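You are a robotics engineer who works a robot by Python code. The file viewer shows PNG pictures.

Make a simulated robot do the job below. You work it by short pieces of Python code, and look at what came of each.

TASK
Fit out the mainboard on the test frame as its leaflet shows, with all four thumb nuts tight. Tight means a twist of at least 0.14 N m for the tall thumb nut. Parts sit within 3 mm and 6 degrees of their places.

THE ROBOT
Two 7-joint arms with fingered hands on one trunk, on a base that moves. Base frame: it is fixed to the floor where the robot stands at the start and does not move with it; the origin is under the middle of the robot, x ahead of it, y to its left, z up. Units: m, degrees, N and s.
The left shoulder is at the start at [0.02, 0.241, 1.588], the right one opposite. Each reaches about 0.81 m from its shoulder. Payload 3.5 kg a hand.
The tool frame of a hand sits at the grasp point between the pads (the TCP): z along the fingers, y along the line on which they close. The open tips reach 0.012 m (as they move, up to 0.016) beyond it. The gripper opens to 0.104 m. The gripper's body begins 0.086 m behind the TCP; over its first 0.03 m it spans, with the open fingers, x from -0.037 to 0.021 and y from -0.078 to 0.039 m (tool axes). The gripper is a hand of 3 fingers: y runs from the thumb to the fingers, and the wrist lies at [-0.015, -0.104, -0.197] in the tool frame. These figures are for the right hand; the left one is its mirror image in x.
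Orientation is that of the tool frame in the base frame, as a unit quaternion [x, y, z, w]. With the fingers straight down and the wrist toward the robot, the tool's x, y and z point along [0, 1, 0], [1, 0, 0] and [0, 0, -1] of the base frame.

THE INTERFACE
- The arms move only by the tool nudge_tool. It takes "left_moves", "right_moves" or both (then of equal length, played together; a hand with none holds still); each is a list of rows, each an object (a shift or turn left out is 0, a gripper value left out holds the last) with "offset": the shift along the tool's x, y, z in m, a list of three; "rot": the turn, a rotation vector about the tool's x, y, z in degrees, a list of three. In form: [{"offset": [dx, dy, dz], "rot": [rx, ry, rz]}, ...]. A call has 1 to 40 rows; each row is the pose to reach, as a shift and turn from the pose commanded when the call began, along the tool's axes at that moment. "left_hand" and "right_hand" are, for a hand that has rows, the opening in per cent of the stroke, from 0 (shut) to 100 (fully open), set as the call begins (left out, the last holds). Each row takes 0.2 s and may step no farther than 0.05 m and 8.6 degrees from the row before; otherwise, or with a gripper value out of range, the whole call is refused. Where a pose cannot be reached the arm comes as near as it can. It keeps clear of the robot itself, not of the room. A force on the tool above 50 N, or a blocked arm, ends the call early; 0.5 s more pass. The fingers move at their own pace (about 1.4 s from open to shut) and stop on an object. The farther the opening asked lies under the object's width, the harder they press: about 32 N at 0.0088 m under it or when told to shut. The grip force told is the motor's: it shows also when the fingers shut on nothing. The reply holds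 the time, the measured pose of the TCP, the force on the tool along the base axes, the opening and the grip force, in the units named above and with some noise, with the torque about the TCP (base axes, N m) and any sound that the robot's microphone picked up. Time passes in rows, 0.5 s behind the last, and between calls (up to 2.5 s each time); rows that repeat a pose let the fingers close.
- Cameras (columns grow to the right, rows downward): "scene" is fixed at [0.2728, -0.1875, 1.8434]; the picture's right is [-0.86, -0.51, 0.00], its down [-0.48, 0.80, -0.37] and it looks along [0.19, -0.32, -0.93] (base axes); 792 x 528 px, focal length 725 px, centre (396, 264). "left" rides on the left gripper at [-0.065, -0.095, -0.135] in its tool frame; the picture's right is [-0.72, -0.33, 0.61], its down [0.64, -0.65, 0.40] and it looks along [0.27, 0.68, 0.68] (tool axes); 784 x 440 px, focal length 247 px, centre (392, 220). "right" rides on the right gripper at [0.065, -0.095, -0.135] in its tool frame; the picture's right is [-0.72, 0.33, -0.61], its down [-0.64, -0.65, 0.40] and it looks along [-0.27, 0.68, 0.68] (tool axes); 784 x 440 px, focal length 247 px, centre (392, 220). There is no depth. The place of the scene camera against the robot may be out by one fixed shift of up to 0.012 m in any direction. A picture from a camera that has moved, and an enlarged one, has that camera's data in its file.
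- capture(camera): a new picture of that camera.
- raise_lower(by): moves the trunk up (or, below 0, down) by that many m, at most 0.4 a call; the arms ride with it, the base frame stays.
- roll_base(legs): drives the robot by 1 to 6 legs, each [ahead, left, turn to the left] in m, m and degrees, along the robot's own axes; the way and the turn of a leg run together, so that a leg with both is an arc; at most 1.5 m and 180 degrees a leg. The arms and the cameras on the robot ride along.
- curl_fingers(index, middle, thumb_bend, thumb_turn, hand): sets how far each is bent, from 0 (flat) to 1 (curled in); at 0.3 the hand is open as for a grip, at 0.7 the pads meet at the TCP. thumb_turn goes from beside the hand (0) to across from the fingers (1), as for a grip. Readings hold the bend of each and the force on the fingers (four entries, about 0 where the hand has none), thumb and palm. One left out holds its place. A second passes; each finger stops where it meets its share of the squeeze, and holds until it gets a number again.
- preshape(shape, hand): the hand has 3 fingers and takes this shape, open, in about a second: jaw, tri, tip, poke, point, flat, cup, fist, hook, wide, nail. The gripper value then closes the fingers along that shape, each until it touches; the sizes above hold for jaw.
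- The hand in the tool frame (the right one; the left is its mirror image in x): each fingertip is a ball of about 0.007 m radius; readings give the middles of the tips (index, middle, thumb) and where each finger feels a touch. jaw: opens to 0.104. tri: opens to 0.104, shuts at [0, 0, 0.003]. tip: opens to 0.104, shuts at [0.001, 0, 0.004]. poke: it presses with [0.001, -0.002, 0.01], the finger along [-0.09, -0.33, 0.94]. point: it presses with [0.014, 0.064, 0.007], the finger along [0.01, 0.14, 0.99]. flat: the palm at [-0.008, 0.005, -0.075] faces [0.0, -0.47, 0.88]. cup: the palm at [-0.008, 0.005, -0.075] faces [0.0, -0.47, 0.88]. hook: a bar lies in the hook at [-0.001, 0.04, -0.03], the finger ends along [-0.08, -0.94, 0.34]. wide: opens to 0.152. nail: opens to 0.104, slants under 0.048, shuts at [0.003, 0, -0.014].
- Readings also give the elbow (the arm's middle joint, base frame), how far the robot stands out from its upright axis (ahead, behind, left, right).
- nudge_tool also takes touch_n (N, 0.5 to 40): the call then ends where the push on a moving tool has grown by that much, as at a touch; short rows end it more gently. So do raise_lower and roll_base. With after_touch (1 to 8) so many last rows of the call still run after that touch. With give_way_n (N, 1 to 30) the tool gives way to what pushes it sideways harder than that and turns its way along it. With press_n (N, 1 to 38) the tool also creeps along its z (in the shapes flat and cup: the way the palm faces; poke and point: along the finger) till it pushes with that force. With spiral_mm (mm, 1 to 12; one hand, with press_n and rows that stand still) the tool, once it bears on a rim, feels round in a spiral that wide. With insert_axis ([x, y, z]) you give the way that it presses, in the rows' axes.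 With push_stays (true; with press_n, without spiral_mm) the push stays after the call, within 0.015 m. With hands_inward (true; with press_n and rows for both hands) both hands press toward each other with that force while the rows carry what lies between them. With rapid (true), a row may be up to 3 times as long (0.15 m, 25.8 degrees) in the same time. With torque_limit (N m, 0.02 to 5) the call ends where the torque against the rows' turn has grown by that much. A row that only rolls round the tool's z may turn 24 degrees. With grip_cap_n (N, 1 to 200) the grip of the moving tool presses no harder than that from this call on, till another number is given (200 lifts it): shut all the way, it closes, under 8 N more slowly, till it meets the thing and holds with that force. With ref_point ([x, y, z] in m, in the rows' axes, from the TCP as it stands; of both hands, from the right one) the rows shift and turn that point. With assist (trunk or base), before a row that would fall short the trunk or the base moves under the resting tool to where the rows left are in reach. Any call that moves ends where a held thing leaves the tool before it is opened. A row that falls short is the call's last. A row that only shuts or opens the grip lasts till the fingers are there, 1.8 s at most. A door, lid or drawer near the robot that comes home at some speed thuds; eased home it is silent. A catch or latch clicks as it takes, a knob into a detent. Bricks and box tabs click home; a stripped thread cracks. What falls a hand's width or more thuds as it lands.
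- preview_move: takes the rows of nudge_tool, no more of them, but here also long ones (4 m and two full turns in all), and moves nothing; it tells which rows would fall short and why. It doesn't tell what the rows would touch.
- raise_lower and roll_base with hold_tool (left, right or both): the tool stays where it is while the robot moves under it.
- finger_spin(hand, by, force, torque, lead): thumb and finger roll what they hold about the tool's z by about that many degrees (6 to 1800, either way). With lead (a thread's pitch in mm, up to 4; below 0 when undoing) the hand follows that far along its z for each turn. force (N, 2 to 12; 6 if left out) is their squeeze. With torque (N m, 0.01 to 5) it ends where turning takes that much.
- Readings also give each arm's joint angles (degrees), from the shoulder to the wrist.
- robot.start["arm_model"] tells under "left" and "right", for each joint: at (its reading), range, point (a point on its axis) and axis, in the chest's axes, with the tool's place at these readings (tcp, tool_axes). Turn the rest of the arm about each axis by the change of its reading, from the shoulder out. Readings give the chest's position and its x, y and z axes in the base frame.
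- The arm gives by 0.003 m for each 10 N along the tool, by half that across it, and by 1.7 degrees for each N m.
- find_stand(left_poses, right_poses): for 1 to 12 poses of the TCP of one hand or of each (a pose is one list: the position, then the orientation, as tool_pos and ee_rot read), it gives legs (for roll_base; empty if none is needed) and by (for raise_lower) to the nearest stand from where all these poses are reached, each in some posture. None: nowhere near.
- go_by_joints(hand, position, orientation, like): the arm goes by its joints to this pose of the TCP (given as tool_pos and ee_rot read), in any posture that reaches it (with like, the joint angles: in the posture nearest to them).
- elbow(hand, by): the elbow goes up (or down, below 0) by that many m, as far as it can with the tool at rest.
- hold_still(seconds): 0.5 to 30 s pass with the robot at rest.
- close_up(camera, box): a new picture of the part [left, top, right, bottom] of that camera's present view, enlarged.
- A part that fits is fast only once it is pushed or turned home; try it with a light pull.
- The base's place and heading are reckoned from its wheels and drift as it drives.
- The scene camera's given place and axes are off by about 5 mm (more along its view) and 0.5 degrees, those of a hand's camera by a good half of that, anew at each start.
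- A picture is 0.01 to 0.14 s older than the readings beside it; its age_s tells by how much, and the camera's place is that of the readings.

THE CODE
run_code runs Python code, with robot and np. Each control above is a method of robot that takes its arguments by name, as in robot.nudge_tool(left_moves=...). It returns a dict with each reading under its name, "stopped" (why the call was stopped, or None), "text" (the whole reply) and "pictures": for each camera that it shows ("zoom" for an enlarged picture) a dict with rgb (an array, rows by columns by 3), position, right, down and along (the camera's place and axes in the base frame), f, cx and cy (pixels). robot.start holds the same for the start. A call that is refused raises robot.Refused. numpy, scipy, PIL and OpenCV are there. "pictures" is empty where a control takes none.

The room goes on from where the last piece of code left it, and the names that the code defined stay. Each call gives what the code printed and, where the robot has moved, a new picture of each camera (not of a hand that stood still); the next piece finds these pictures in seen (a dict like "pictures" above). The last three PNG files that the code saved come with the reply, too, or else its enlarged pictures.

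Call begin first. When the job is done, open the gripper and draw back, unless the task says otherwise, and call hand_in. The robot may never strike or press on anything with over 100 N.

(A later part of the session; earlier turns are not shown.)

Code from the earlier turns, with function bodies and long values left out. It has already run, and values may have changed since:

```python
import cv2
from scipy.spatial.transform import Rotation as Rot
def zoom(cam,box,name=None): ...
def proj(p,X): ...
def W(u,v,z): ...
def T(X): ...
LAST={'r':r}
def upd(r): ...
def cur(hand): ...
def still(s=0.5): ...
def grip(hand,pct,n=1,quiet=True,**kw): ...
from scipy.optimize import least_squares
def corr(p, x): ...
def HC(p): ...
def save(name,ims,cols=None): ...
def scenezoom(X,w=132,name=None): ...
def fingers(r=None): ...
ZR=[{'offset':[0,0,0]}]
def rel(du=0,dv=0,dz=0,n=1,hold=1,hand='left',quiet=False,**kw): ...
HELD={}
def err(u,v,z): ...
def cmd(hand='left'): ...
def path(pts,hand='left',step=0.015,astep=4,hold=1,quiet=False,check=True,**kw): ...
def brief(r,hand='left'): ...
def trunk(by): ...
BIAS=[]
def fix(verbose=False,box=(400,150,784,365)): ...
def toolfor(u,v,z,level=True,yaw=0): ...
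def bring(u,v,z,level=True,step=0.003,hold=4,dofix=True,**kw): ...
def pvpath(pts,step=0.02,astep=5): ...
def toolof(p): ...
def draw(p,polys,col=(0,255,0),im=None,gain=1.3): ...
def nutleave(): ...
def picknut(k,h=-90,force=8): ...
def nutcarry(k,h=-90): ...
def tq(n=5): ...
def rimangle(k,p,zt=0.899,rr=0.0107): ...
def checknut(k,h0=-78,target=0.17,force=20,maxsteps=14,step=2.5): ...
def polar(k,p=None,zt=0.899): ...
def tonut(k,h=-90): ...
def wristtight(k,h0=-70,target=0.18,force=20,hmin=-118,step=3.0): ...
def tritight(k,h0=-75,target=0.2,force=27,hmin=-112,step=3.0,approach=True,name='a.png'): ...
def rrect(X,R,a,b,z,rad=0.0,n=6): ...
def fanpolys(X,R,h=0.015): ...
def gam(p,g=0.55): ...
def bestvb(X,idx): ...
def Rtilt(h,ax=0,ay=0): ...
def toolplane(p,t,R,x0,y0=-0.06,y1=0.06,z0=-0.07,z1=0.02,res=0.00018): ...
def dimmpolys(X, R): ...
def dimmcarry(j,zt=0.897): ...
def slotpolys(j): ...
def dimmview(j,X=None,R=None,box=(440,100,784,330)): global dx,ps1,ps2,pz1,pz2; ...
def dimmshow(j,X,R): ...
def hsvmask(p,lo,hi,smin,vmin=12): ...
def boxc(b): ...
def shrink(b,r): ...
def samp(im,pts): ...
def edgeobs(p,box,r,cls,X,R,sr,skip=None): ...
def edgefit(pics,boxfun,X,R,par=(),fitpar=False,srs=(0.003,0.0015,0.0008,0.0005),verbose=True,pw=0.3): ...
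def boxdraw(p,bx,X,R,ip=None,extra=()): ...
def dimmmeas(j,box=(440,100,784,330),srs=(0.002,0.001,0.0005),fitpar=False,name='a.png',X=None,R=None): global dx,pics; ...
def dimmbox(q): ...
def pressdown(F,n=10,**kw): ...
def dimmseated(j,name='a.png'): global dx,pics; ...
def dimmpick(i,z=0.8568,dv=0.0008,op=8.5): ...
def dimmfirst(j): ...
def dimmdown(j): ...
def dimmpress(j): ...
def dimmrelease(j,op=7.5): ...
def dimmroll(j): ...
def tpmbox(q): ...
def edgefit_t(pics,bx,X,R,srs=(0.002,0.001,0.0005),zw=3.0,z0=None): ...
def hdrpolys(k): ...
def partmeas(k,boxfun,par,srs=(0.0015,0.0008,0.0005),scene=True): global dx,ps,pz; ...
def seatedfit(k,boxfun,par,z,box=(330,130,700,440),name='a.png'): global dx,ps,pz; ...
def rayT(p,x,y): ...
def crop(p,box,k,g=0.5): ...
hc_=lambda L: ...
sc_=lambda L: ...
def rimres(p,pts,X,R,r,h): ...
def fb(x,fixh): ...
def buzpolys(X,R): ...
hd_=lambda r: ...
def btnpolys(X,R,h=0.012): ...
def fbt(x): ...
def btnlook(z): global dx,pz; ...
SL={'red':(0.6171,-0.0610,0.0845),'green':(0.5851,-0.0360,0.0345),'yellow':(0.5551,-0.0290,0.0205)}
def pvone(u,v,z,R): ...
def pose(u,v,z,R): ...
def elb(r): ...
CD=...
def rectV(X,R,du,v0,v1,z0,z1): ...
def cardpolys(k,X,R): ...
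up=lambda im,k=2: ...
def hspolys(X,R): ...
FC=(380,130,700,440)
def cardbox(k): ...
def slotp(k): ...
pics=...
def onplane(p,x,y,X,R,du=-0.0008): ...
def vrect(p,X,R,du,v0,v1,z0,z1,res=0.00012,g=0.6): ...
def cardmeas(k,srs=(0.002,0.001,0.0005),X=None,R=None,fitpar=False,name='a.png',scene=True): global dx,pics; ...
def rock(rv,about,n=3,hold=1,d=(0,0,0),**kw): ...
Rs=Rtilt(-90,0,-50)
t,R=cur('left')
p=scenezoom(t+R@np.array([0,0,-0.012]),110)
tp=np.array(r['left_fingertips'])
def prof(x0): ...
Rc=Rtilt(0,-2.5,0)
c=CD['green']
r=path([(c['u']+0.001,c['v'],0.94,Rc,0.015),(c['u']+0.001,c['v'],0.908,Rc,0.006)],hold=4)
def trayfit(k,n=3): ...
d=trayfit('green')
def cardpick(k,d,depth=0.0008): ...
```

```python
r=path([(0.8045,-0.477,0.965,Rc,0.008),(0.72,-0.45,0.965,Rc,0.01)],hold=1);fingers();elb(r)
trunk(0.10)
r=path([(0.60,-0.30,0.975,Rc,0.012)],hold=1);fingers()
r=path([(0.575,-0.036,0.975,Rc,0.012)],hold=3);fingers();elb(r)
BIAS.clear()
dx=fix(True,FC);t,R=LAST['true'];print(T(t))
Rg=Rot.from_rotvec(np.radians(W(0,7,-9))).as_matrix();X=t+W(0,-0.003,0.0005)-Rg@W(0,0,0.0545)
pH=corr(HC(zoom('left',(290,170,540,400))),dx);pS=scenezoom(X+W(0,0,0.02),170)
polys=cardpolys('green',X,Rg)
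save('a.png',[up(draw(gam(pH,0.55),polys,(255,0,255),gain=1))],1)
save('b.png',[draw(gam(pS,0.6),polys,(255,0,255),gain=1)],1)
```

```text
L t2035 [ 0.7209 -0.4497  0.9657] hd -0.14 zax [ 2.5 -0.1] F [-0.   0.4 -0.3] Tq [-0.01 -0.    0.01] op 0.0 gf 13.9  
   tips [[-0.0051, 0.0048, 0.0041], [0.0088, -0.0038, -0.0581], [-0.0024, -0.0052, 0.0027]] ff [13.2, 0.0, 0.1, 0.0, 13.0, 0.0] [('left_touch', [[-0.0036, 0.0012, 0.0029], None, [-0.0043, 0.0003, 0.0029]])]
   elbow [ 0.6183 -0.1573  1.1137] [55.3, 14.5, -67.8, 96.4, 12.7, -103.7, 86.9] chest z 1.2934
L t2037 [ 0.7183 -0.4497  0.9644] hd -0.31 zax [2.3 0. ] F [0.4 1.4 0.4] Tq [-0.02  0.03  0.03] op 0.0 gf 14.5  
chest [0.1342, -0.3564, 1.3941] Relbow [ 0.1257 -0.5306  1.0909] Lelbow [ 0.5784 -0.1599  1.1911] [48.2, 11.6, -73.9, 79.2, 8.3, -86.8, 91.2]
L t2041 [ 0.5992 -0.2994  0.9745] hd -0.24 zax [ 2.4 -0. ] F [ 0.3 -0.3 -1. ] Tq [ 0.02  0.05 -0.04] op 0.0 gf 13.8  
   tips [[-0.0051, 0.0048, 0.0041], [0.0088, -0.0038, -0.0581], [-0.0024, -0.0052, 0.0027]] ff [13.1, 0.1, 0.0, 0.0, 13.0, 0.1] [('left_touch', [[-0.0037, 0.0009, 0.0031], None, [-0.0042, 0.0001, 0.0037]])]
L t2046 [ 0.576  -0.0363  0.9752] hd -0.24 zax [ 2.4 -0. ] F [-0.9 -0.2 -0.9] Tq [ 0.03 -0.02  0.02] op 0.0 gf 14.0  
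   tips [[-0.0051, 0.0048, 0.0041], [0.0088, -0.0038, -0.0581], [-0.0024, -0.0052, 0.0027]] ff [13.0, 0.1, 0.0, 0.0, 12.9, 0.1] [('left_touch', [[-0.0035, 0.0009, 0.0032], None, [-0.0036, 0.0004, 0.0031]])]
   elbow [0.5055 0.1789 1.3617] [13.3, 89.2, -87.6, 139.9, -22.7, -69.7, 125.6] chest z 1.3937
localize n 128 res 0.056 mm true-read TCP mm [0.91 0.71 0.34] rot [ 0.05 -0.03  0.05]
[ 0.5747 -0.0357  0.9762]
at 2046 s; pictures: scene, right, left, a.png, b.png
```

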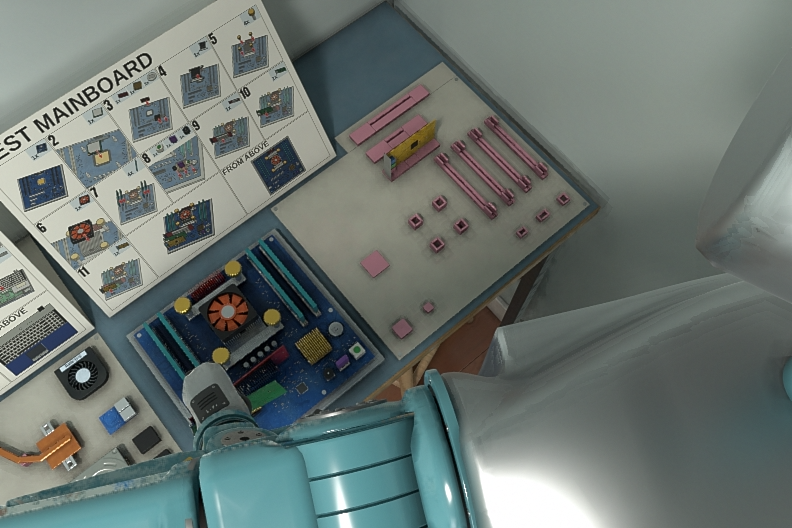

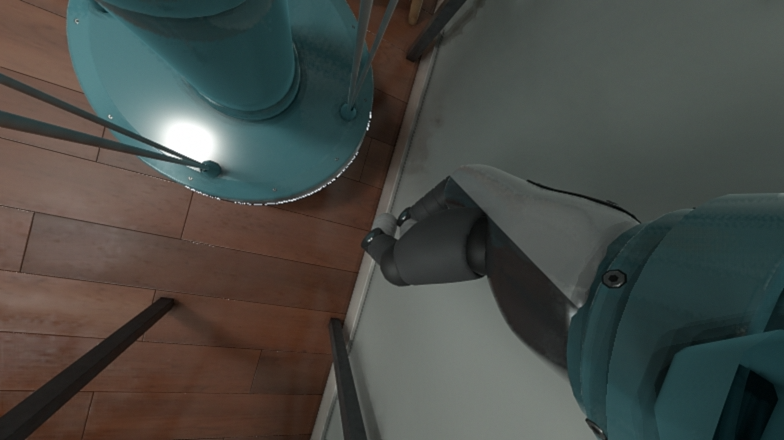

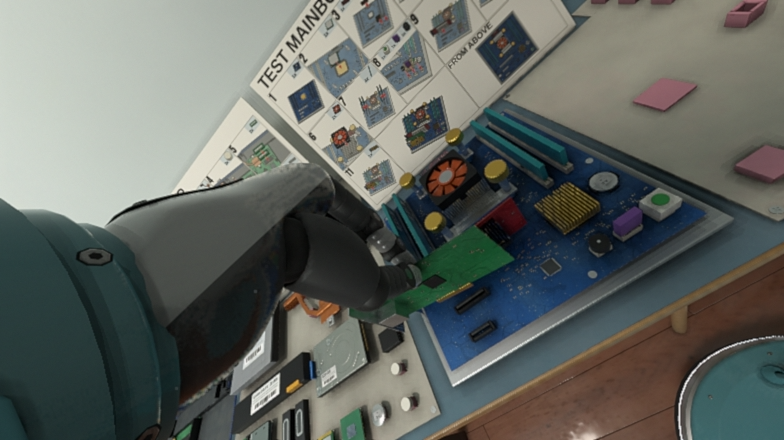

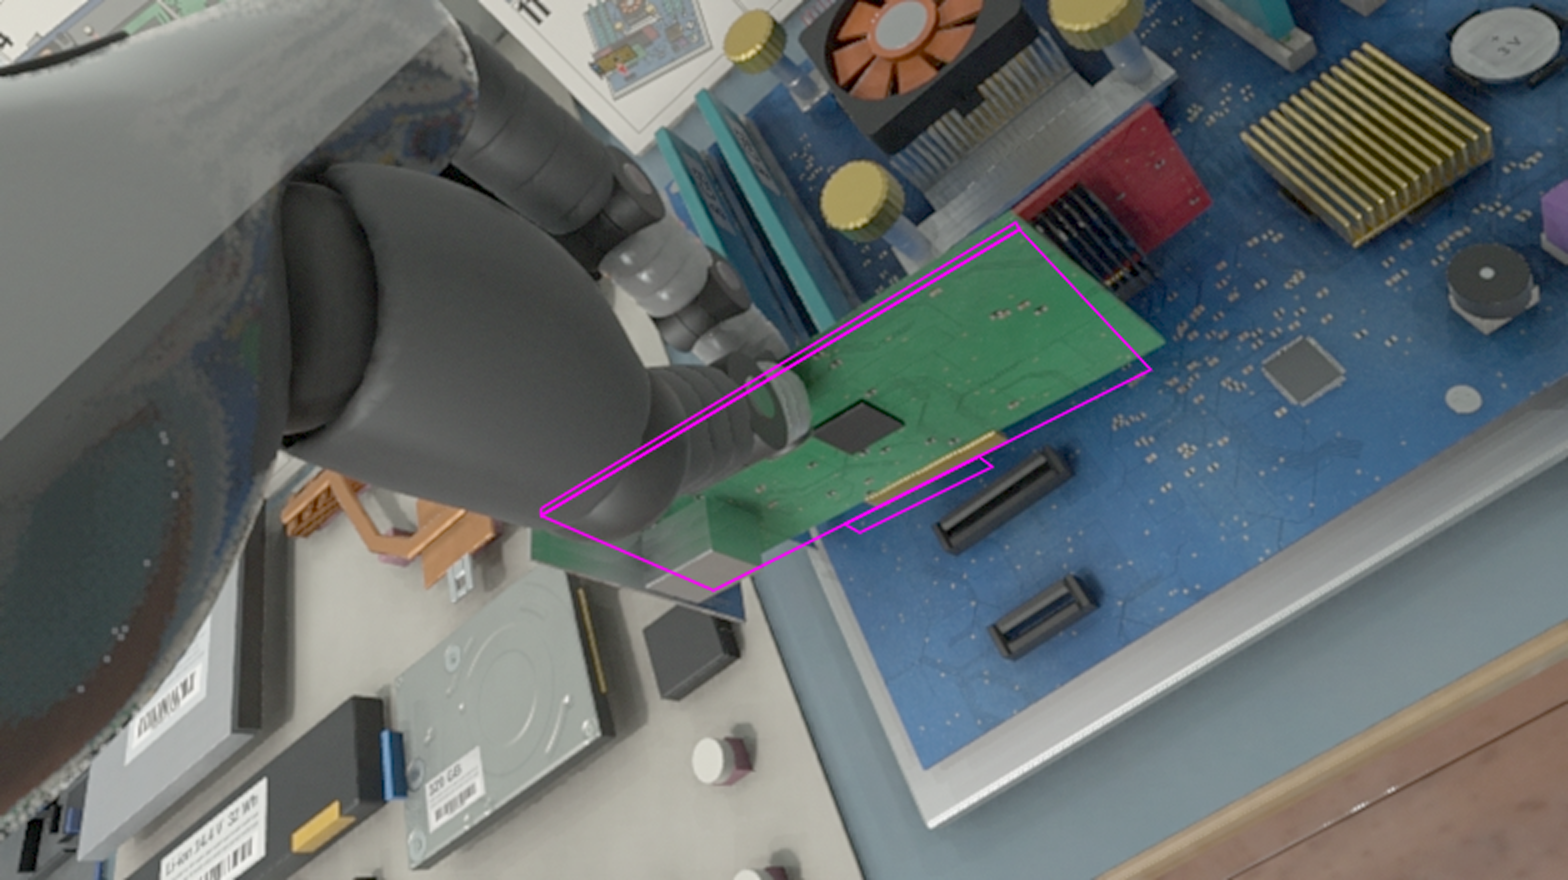

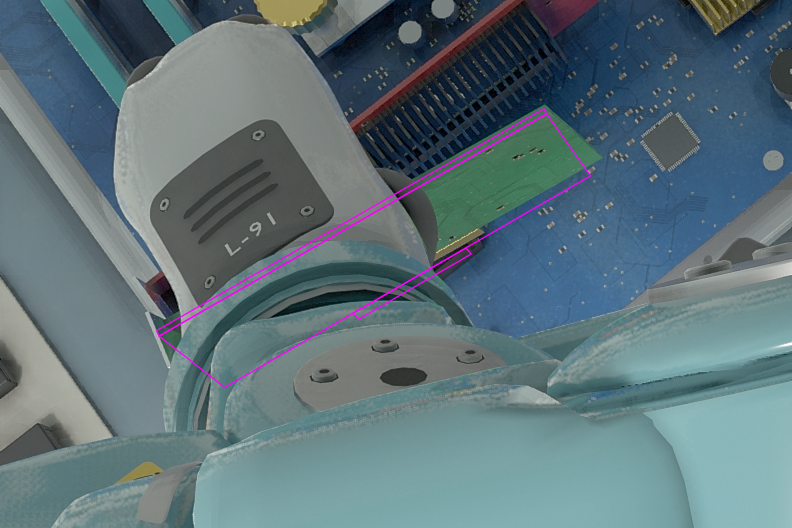

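```python
def ptfit(obs,X,R):
    def f(x):
        Xn=X+x[:3]*0.001;Rn=Rot.from_rotvec(np.radians(x[3:6])).as_matrix()@R
        return np.concatenate([proj(p,Xn+Rn@W(*P))-np.array(uv) for p,P,uv in obs]+[x*0.01])
    s=least_squares(f,np.zeros(6));print('ptfit res',np.round(s.fun[:-6],1))
    return X+s.x[:3]*0.001,Rot.from_rotvec(np.radians(s.x[3:6])).as_matrix()@R
obs=[(pH,(0,-0.055,0.0545),(506,107)),(pH,(-0.0008,-0.055,0),(582.5,172.5)),(pH,(-0.0008,0.017,0),(433,248.5)),(pH,(-0.0008,-0.017,0),(497.5,216)),(pS,(0,-0.055,0.0545),(547,106)),(pS,(-0.0008,-0.055,0),(601,158))]
X,R=ptfit(obs,X,Rg);print(T(X),T(Rot.from_matrix(R).as_rotvec(degrees=True)))
X,R=cardmeas('green',X=X,R=R,fitpar=True,srs=(0.003,0.0015,0.0008,0.0005))
save('b.png',[vrect(pics[0],X,R,-0.0008,0.03,-0.06,-0.012,0.012,0.00008)],1)
print(HELD['p']*1000)
```

```text
ptfit res [ 1.2  0.   0.1 -0.6 -0.5  0.4 -0.4 -0.3 -1.1  0.1  0.7  0.2]
[ 0.5712 -0.0439  0.9211] [ -4.5714   5.4977 -11.1785]
fit [ 0.5705 -0.0439  0.9222] rot [ -4.81   5.3  -10.81] n [150, 72, 157, 7] med res 0.051 [ 54.59 110.  ]
[-8.2895 -6.5216 53.8569]
at 2046 s; pictures: scene, a.png, b.png
```

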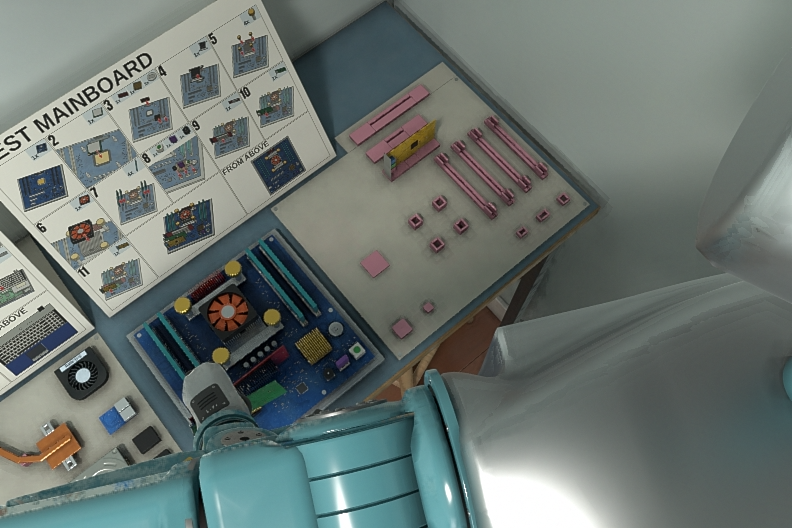

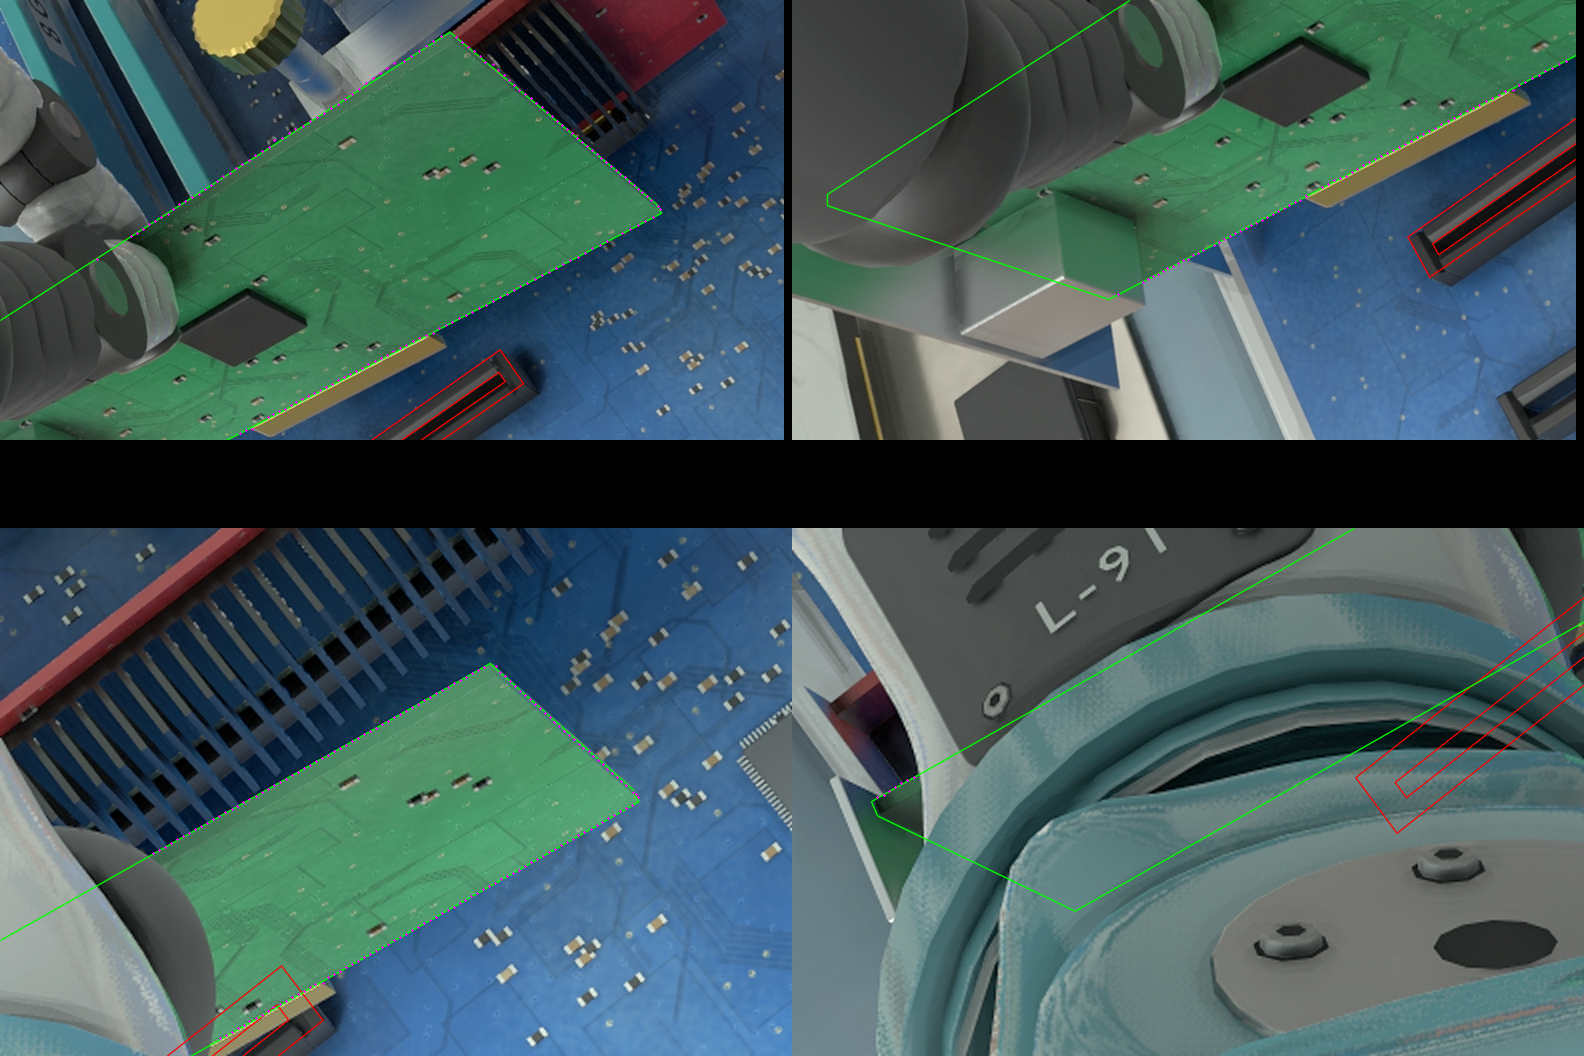

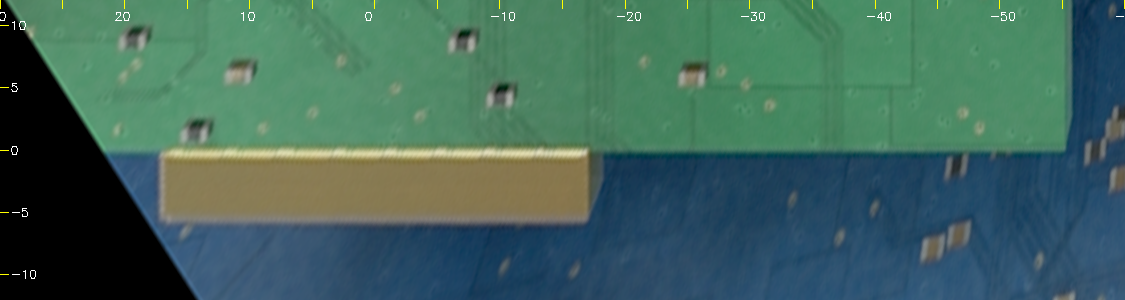

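```python
su,sv,_=SL['green']
Xt,Rt=toolfor(su,sv,0.85);pvpath([(*toolfor(su-0.004,sv,0.905)[0],Rt),(*Xt,Rt)])
r=bring(su-0.004,sv,0.905,level=True,hold=4,dofix=False,touch_n=3);fingers();elb(r)
X,R=cardmeas('green',srs=(0.003,0.0015,0.0006));err(su,sv,0.905)
r=bring(su,sv,0.866,level=True,hold=4,dofix=False,touch_n=2.5);fingers()
X,R=cardmeas('green',srs=(0.003,0.0015,0.0006));err(su,sv,0.866)
```

```text
6 every row is in reach
L t2049 [ 0.5785 -0.0318  0.9591] hd 10.07 zax [7.1 5.5] F [-0.3 -0.1 -0.3] Tq [0.   0.02 0.01] op 0.0 gf 13.8  
   tips [[-0.0051, 0.0048, 0.0041], [0.0088, -0.0038, -0.0581], [-0.0024, -0.0052, 0.0027]] ff [12.9, 0.0, 0.0, 0.1, 12.8, 0.1] [('left_touch', [[-0.0035, 0.0009, 0.0029], None, [-0.0039, -0.0005, 0.0031]])]
   elbow [0.5091 0.1632 1.3069] [12.2, 78.5, -87.1, 136.7, -21.0, -88.2, 127.6] chest z 1.3937
fit [ 0.5806 -0.0351  0.9051] rot [-0.42  0.03  0.95] n [156, 78, 103, 35] med res 0.052 
  err mm [ 4.5  -0.93 -0.1 ] deg [ 0.42 -0.03 -0.95]
L t2053 [ 0.5824 -0.0333  0.9203] hd 9.77 zax [7.5 6. ] F [ 0.4  0.1 -1.5] Tq [-0.01  0.03  0.01] op 0.0 gf 13.9  
   tips [[-0.0041, 0.0044, 0.0043], [0.0088, -0.0038, -0.0581], [-0.0033, -0.0065, 0.0034]] ff [12.6, 0.1, 0.0, 0.0, 12.5, 0.0] [('left_touch', [[-0.0029, 0.0005, 0.003], None, [-0.0034, -0.0011, 0.0023]])]
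fit [ 0.5853 -0.0353  0.8656] rot [ 0.14 -1.38  6.65] n [138, 78, 94, 35] med res 0.044 
  err mm [-0.22 -0.66  0.42] deg [-0.14  1.38 -6.65]
at 2053 s; pictures: scene, left, a.png
```

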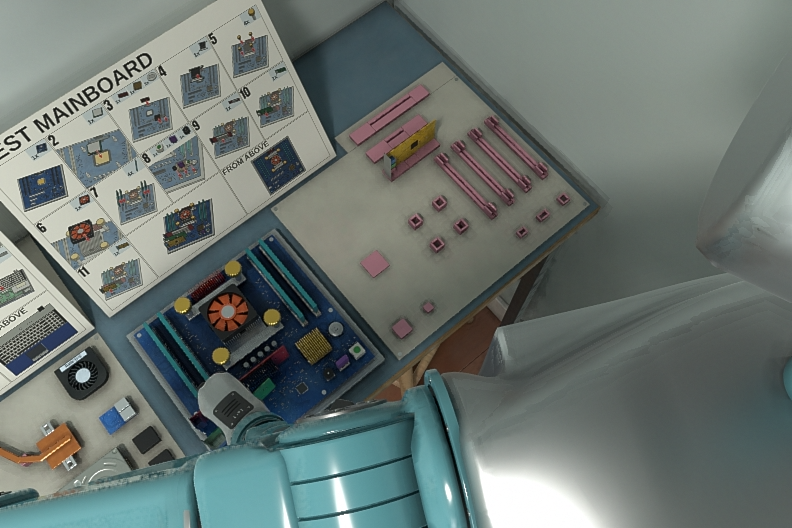

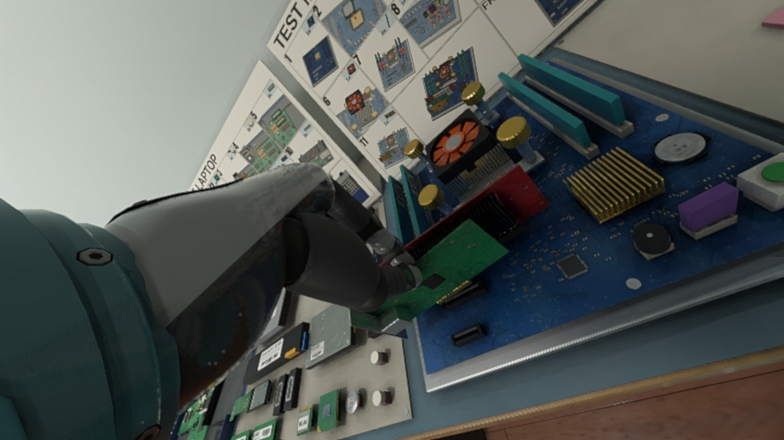

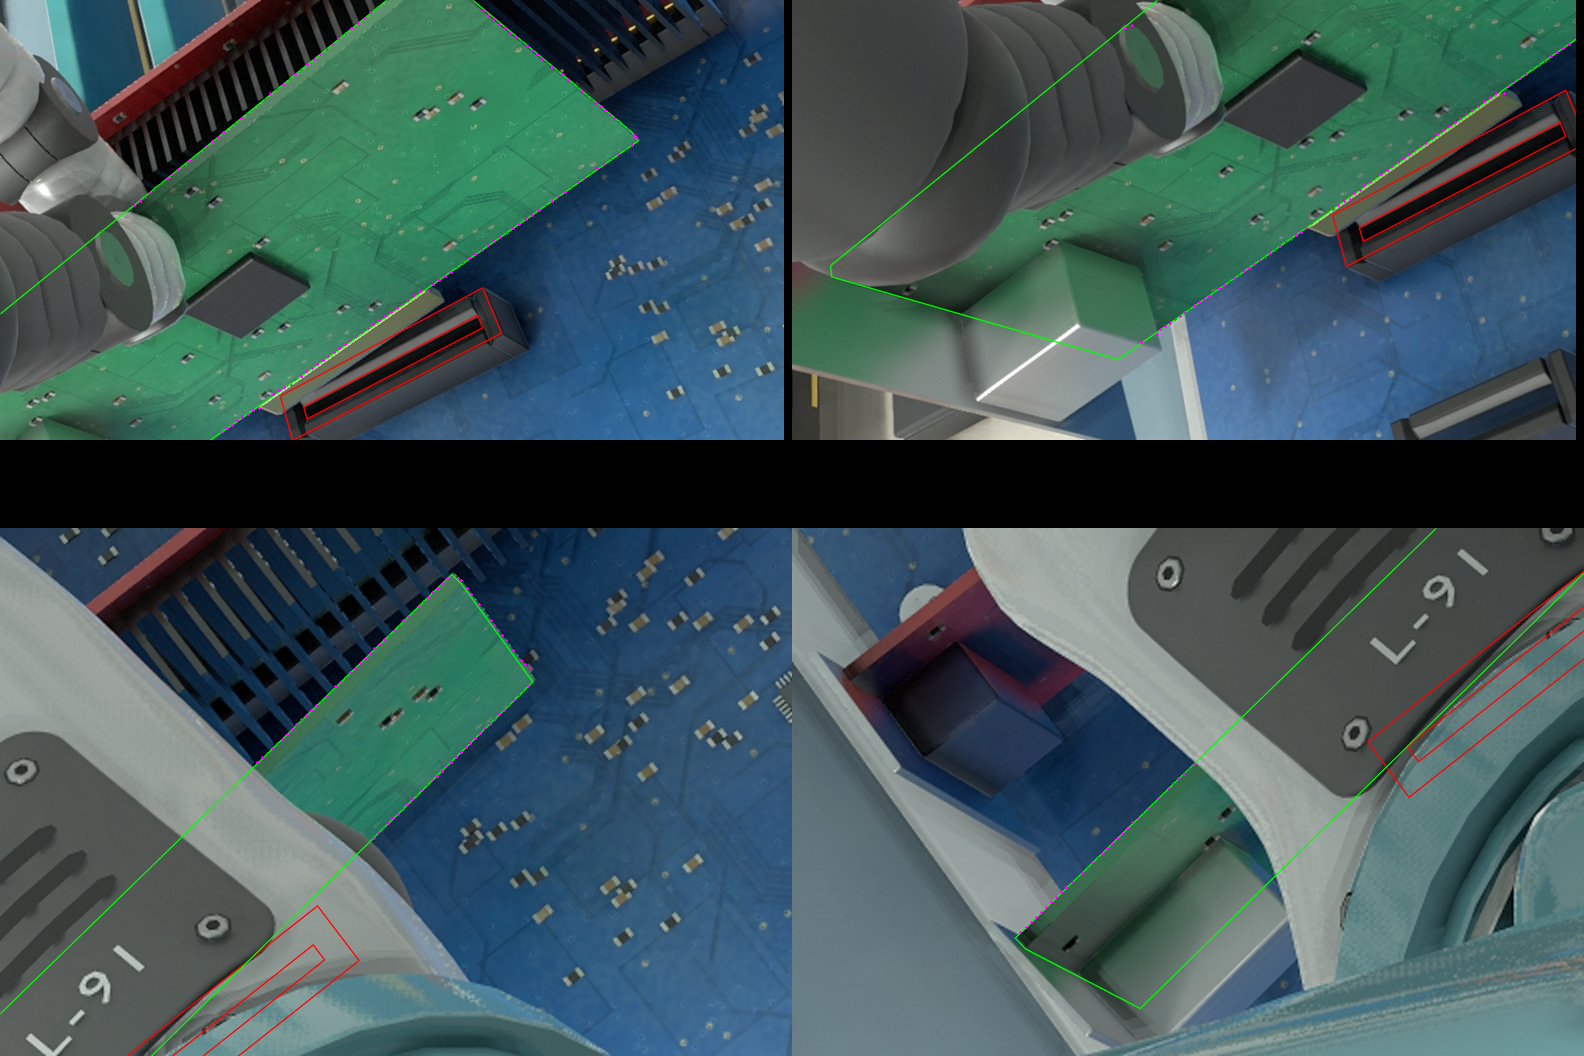

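```python
r=still(1.0);print(r['left_mean force'])
X,R=cardmeas('green',srs=(0.004,0.002,0.0006));err(su,sv,0.866)
for it in range(3):
    r=bring(su,sv,0.8625,level=True,hold=4,dofix=False,touch_n=2.5);fingers()
    X,R=cardmeas('green',srs=(0.004,0.002,0.001,0.0005));e,ea=err(su,sv,0.8625)
    if abs(e[0])<0.0006 and abs(e[1])<0.0006 and abs(ea[2])<1 and abs(ea[0])<1: break
```

```text
[0.01, -0.04, -0.58]
fit [ 0.5854 -0.0353  0.8656] rot [ 0.05 -1.4   6.63] n [144, 76, 95, 35] med res 0.043 
  err mm [-0.34 -0.73  0.44] deg [-0.05  1.4  -6.63]
L t2055 [ 0.5829 -0.0322  0.9158] hd 3.05 zax [6.8 5. ] F [ 0.2  0.3 -0.5] Tq [-0.03 -0.    0.02] op 0.0 gf 13.5  
   tips [[-0.0041, 0.0044, 0.0043], [0.0088, -0.0038, -0.0581], [-0.0033, -0.0065, 0.0034]] ff [12.6, 0.0, 0.0, 0.0, 12.6, 0.1] [('left_touch', [[-0.0039, 0.0005, 0.0036], None, [-0.0025, -0.0005, 0.0023]])]
fit [ 0.5838 -0.0357  0.8613] rot [0.13 0.02 0.13] n [142, 75, 106, 30] med res 0.033 
  err mm [ 1.28 -0.26  1.19] deg [-0.13 -0.02 -0.13]
L t2057 [ 0.5834 -0.0337  0.9163] hd 3.05 zax [6.8 5. ] F [-0.5  0.  -0.2] Tq [-0.01 -0.    0.02] op 0.0 gf 14.1  
   tips [[-0.0041, 0.0044, 0.0043], [0.0088, -0.0038, -0.0581], [-0.0033, -0.0065, 0.0034]] ff [12.6, 0.0, 0.0, 0.0, 12.7, 0.0] [('left_touch', [[-0.0028, 0.0013, 0.0024], None, [-0.0026, -0.0011, 0.003]])]
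fit [ 0.5847 -0.0363  0.8623] rot [-0.04 -0.01  0.08] n [145, 76, 106, 30] med res 0.033 
  err mm [0.38 0.34 0.23] deg [ 0.04  0.01 -0.08]
at 2057 s; pictures: scene, left, a.png
```

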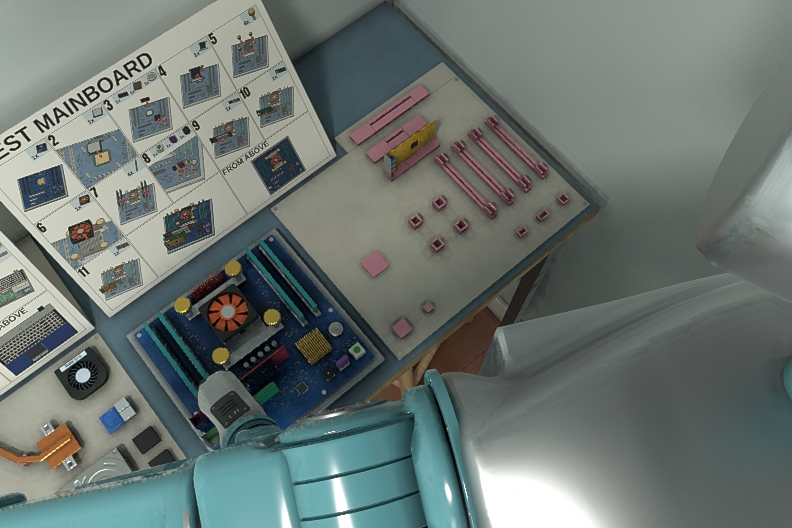

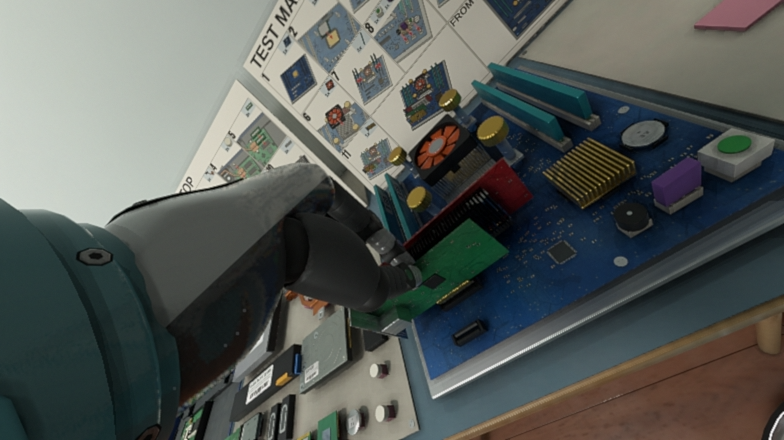

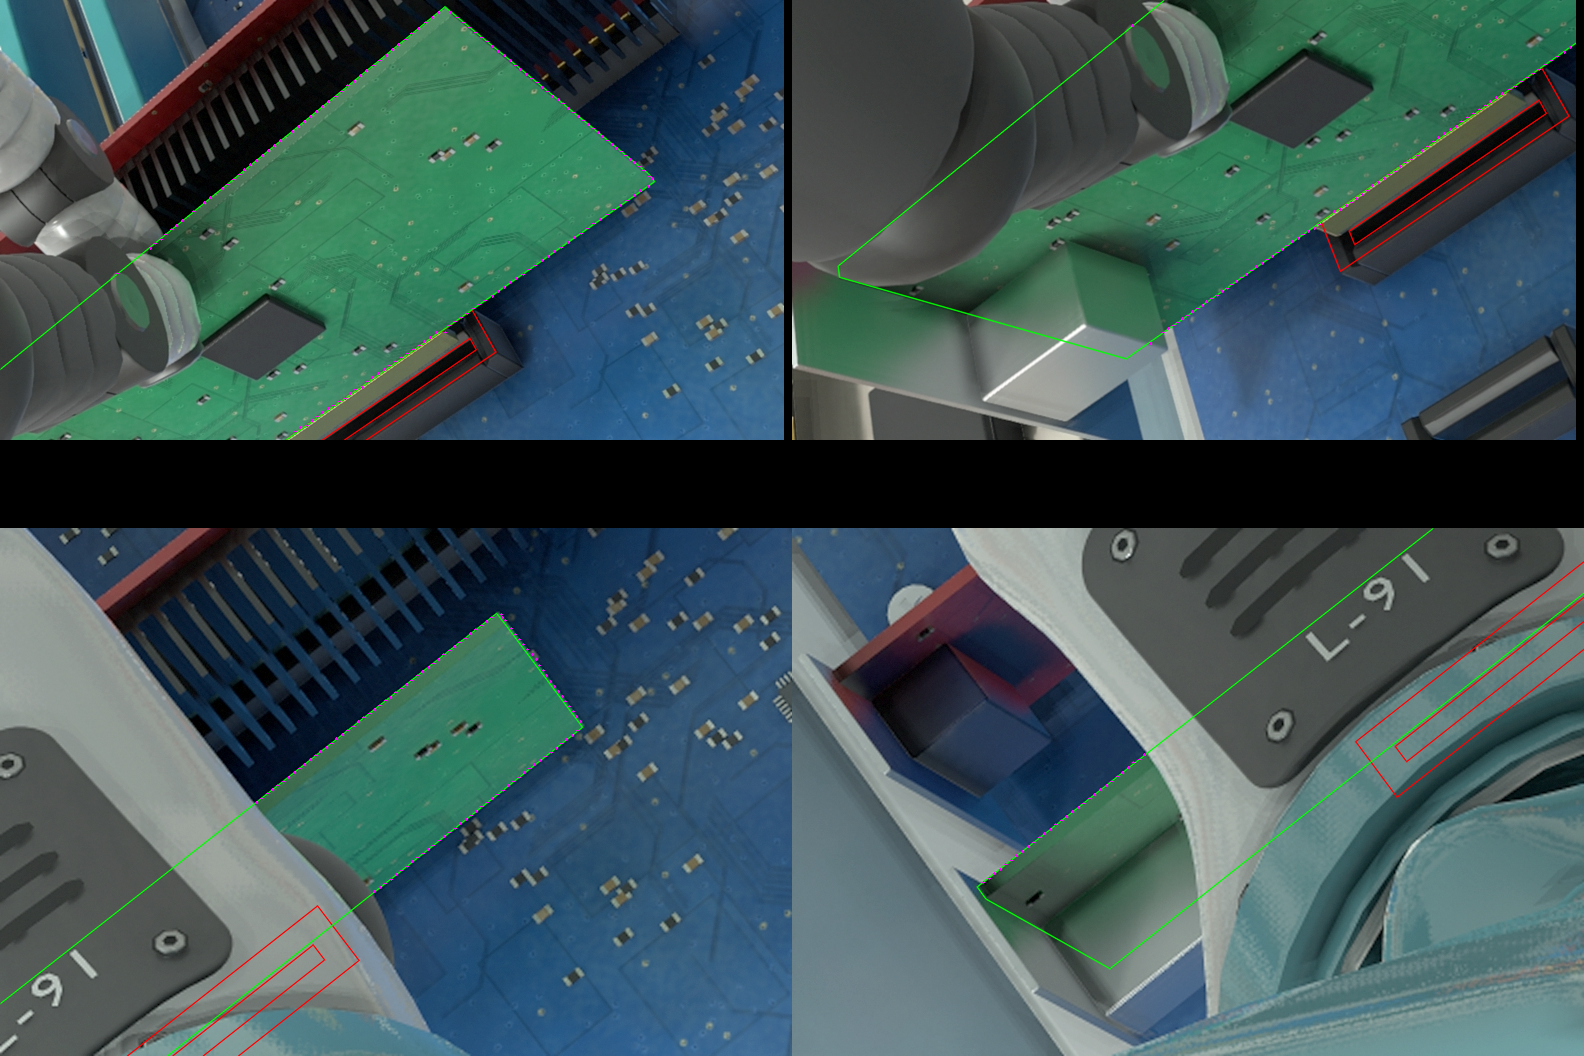

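```python
r=rel(0.0004,0.0003,-0.003,n=3,hold=1,touch_n=2.5)
r=pressdown(4,6);print(hd_(r))
X,R=cardmeas('green',srs=(0.004,0.002,0.001,0.0005));e,ea=err(su,sv,0.852);print(HELD['p']*1000)
```

```text
L t2058 [ 0.5844 -0.0326  0.9132] hd 3.05 zax [6.7 5.1] F [-0.4  1.5 -0.3] Tq [-0.02 -0.02 -0.01] op 0.0 gf 14.2  
L t2059 [ 0.5839 -0.0341  0.912 ] hd 3.05 zax [6.8 5. ] F [-0.1  0.1  2.4] Tq [-0.03 -0.02  0.01] op 0.0 gf 13.5  
   tips [[-0.0041, 0.0044, 0.0043], [0.0088, -0.0038, -0.0581], [-0.0027, -0.0059, 0.002]] ff [13.0, 0.0, 0.0, 0.0, 13.0, 0.0] [('left_touch', [[-0.0031, 0.0015, 0.0025], None, [-0.003, -0.0008, 0.0029]])]
[]
fit [ 0.5855 -0.0361  0.8581] rot [-0.02 -0.45 -0.64] n [146, 74, 103, 30] med res 0.030 
  err mm [-0.37  0.1  -6.08] deg [0.02 0.45 0.64]
[-7.8898 -5.4166 54.0406]
at 2059 s; pictures: scene, left, a.png
```

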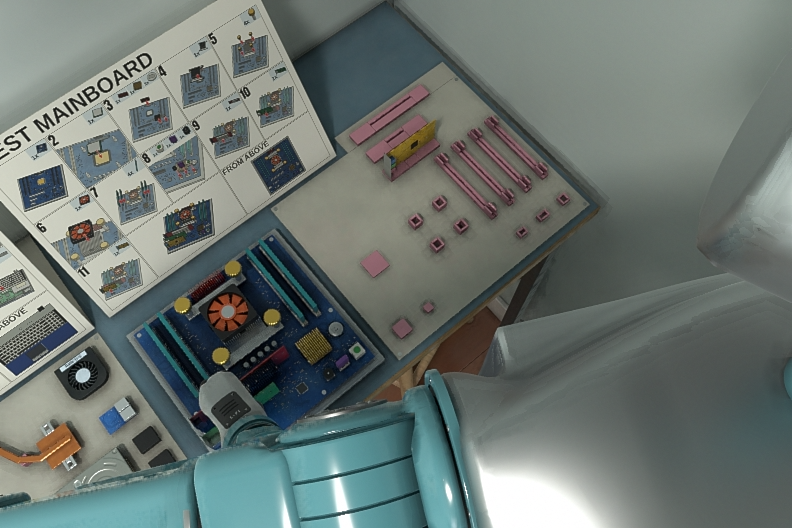

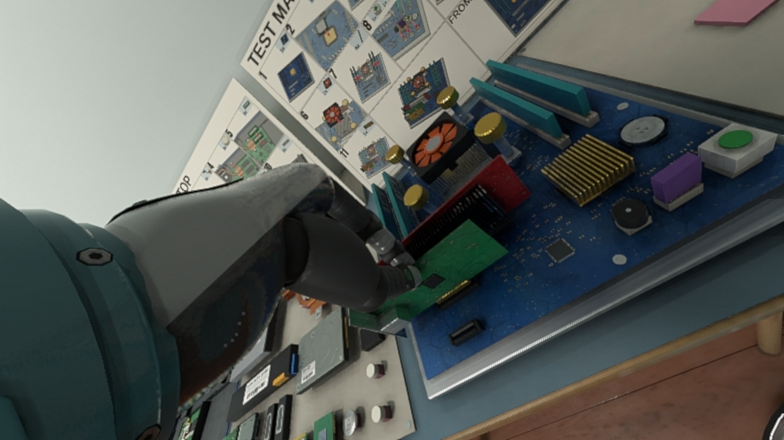

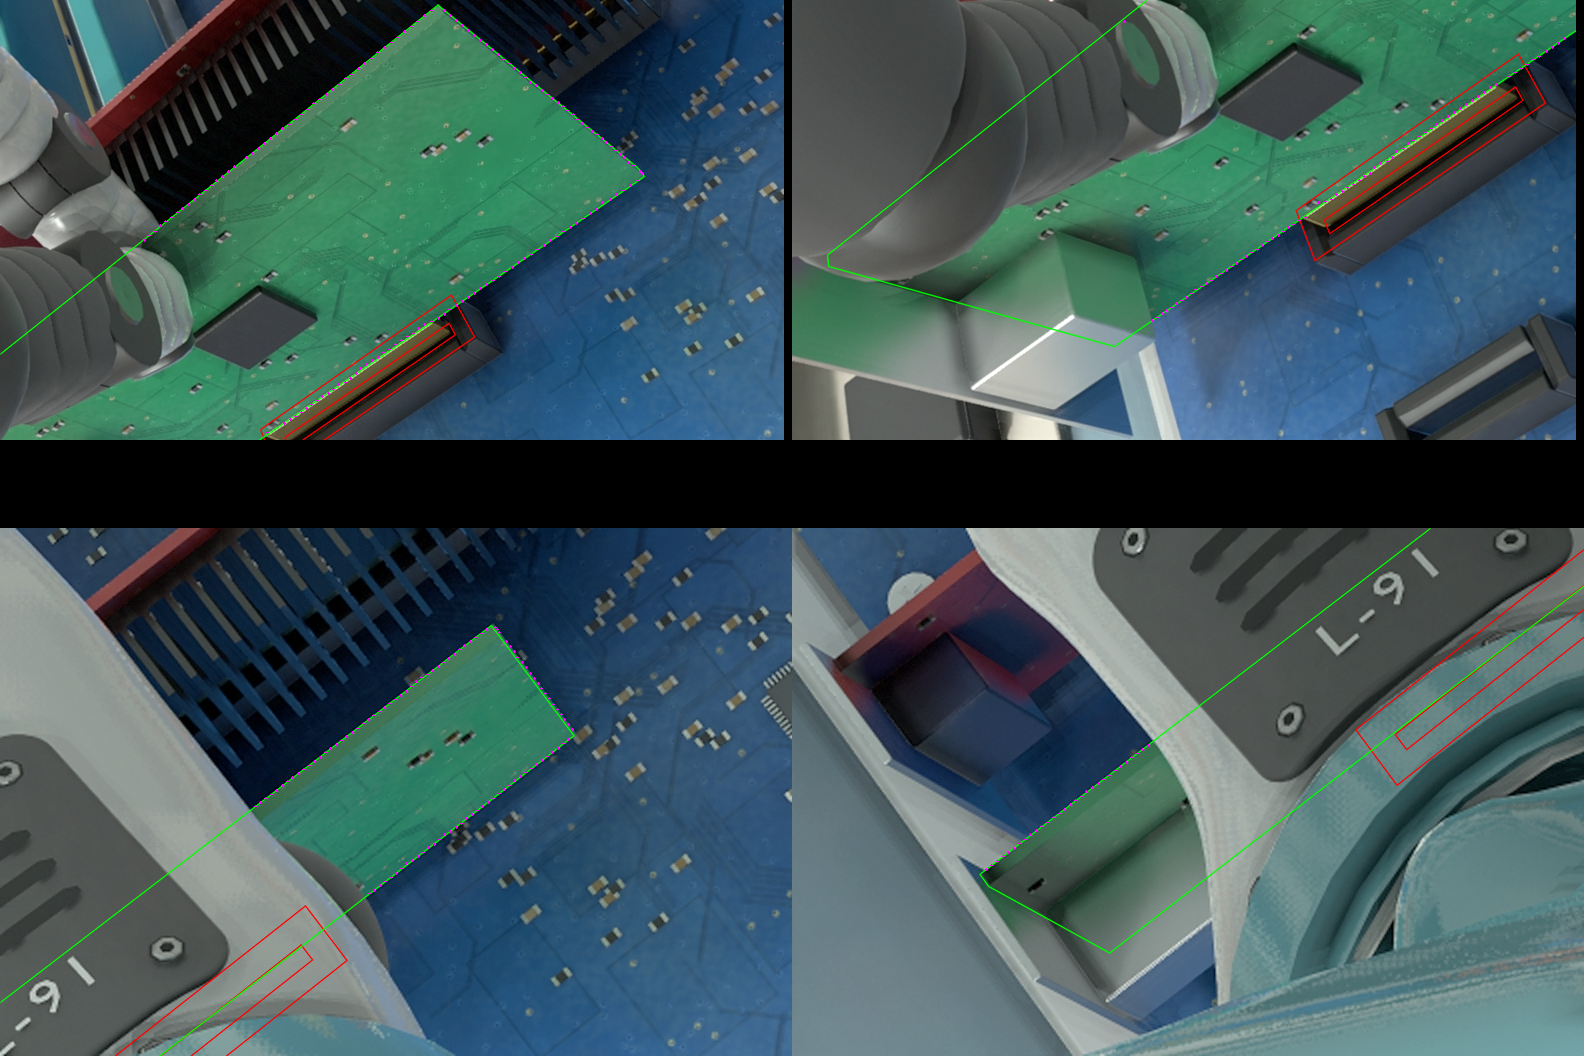

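```python
r=pressdown(8,7);print(hd_(r))
X,R=cardmeas('green',srs=(0.004,0.002,0.001,0.0005));e,ea=err(su,sv,0.852);print(HELD['p']*1000)
```

```text
L t2061 [ 0.5842 -0.0342  0.9111] hd 2.95 zax [6.9 5.1] F [0.6 0.5 7. ] Tq [-0.03  0.01 -0.01] op 0.0 gf 14.4  
   tips [[-0.0041, 0.0044, 0.0043], [0.0088, -0.0038, -0.0581], [-0.0018, -0.0048, 0.0017]] ff [13.5, 0.0, 0.0, 0.0, 13.6, 0.0] [('left_touch', [[-0.0021, 0.0012, 0.0032], None, [-0.0029, 0.0, 0.0025]])]
[]
fit [ 0.5854 -0.0361  0.8572] rot [ 0.06 -0.09 -0.85] n [148, 76, 105, 30] med res 0.037 
  err mm [-0.34  0.12 -5.15] deg [-0.06  0.09  0.85]
[-7.611  -5.8005 53.3652]
at 2061 s; pictures: scene, a.png
```

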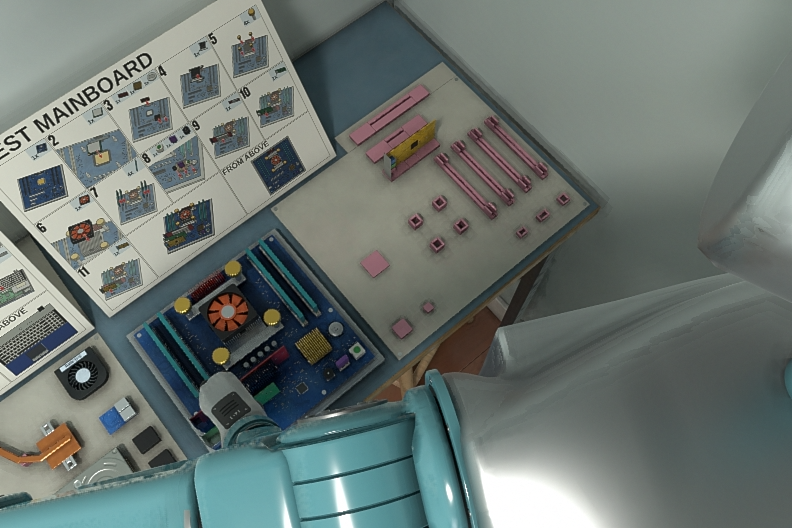

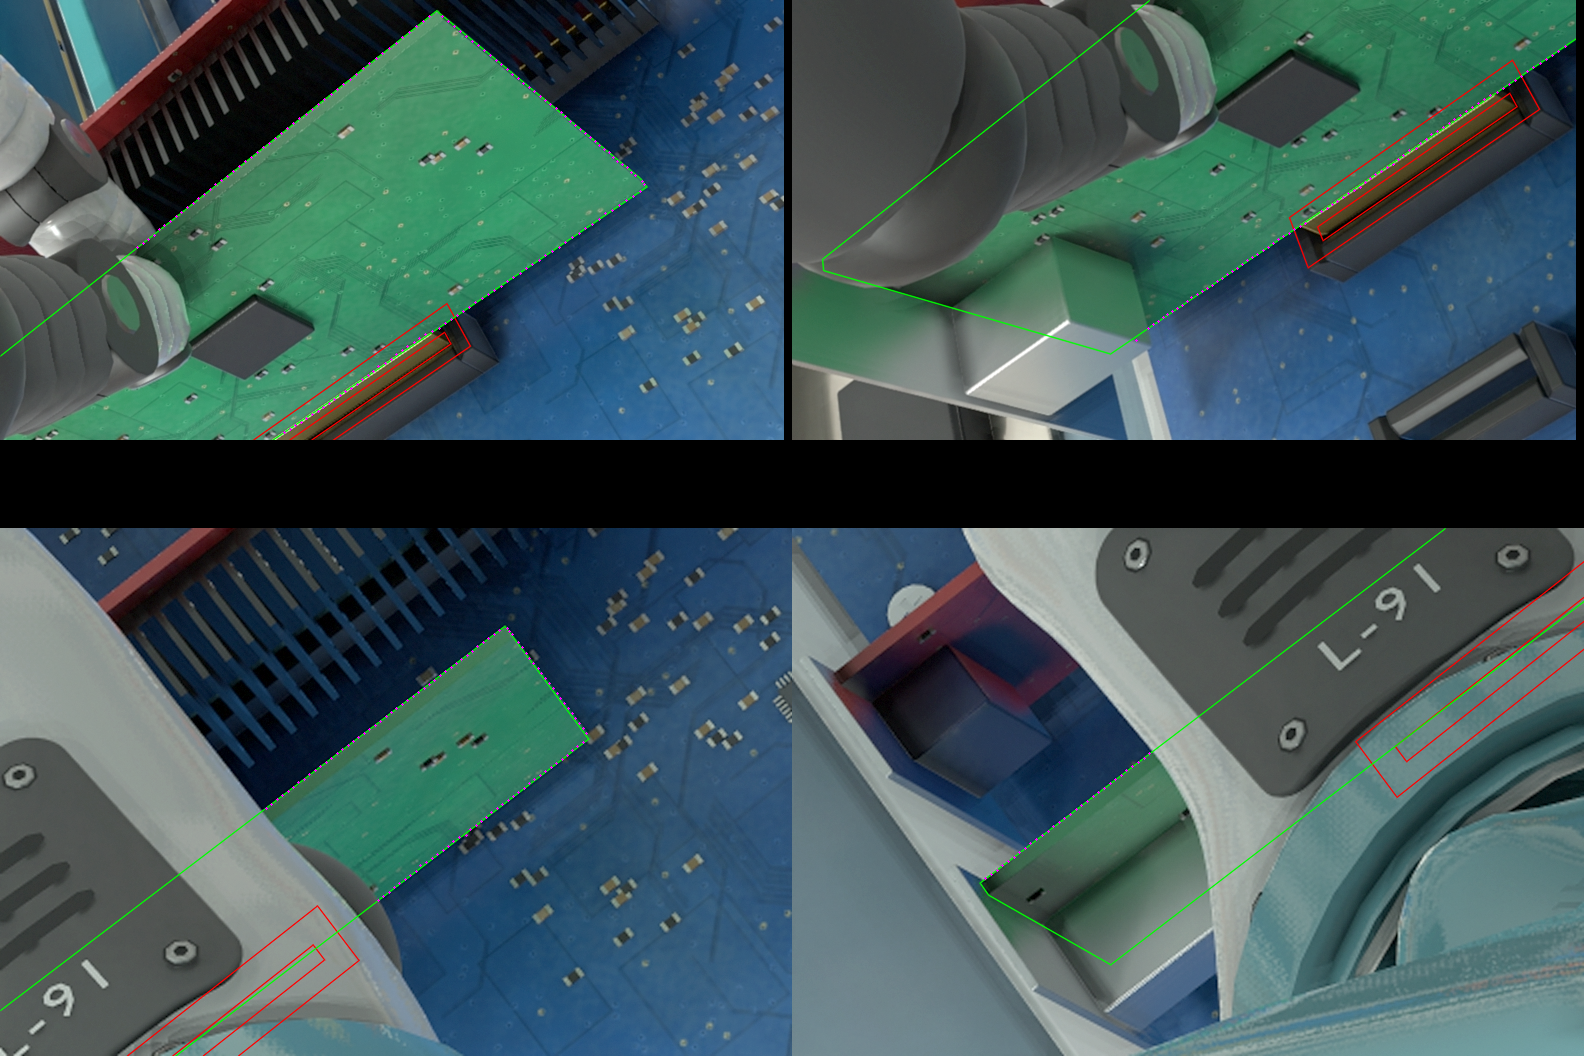

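```python
r=grip('left',0,2,grip_cap_n=17)
r=pressdown(12,8);print(hd_(r))
X,R=cardmeas('green',srs=(0.004,0.002,0.001,0.0005));e,ea=err(su,sv,0.852);print(HELD['p']*1000)
```

```text
L t2063 [ 0.5837 -0.0329  0.9089] hd 2.94 zax [7.1 5.2] F [-0.4  0.9  9.2] Tq [-0.03 -0.   -0.04] op 0.0006 gf 16.6  
   tips [[-0.0022, 0.0038, 0.0041], [0.0088, -0.0038, -0.0581], [-0.0012, -0.0058, 0.0021]] ff [17.6, 0.0, 0.1, 0.0, 17.7, 0.0] [('left_touch', [[-0.0018, 0.0008, 0.0031], None, [-0.0019, -0.0012, 0.0034]])]
[]
fit [ 0.5855 -0.036   0.8556] rot [-0.41 -0.48  1.07] n [145, 77, 100, 32] med res 0.026 
  err mm [-0.38  0.05 -3.63] deg [ 0.41  0.48 -1.07]
[-7.1677 -5.6984 52.8751]
at 2063 s; pictures: scene, a.png
```

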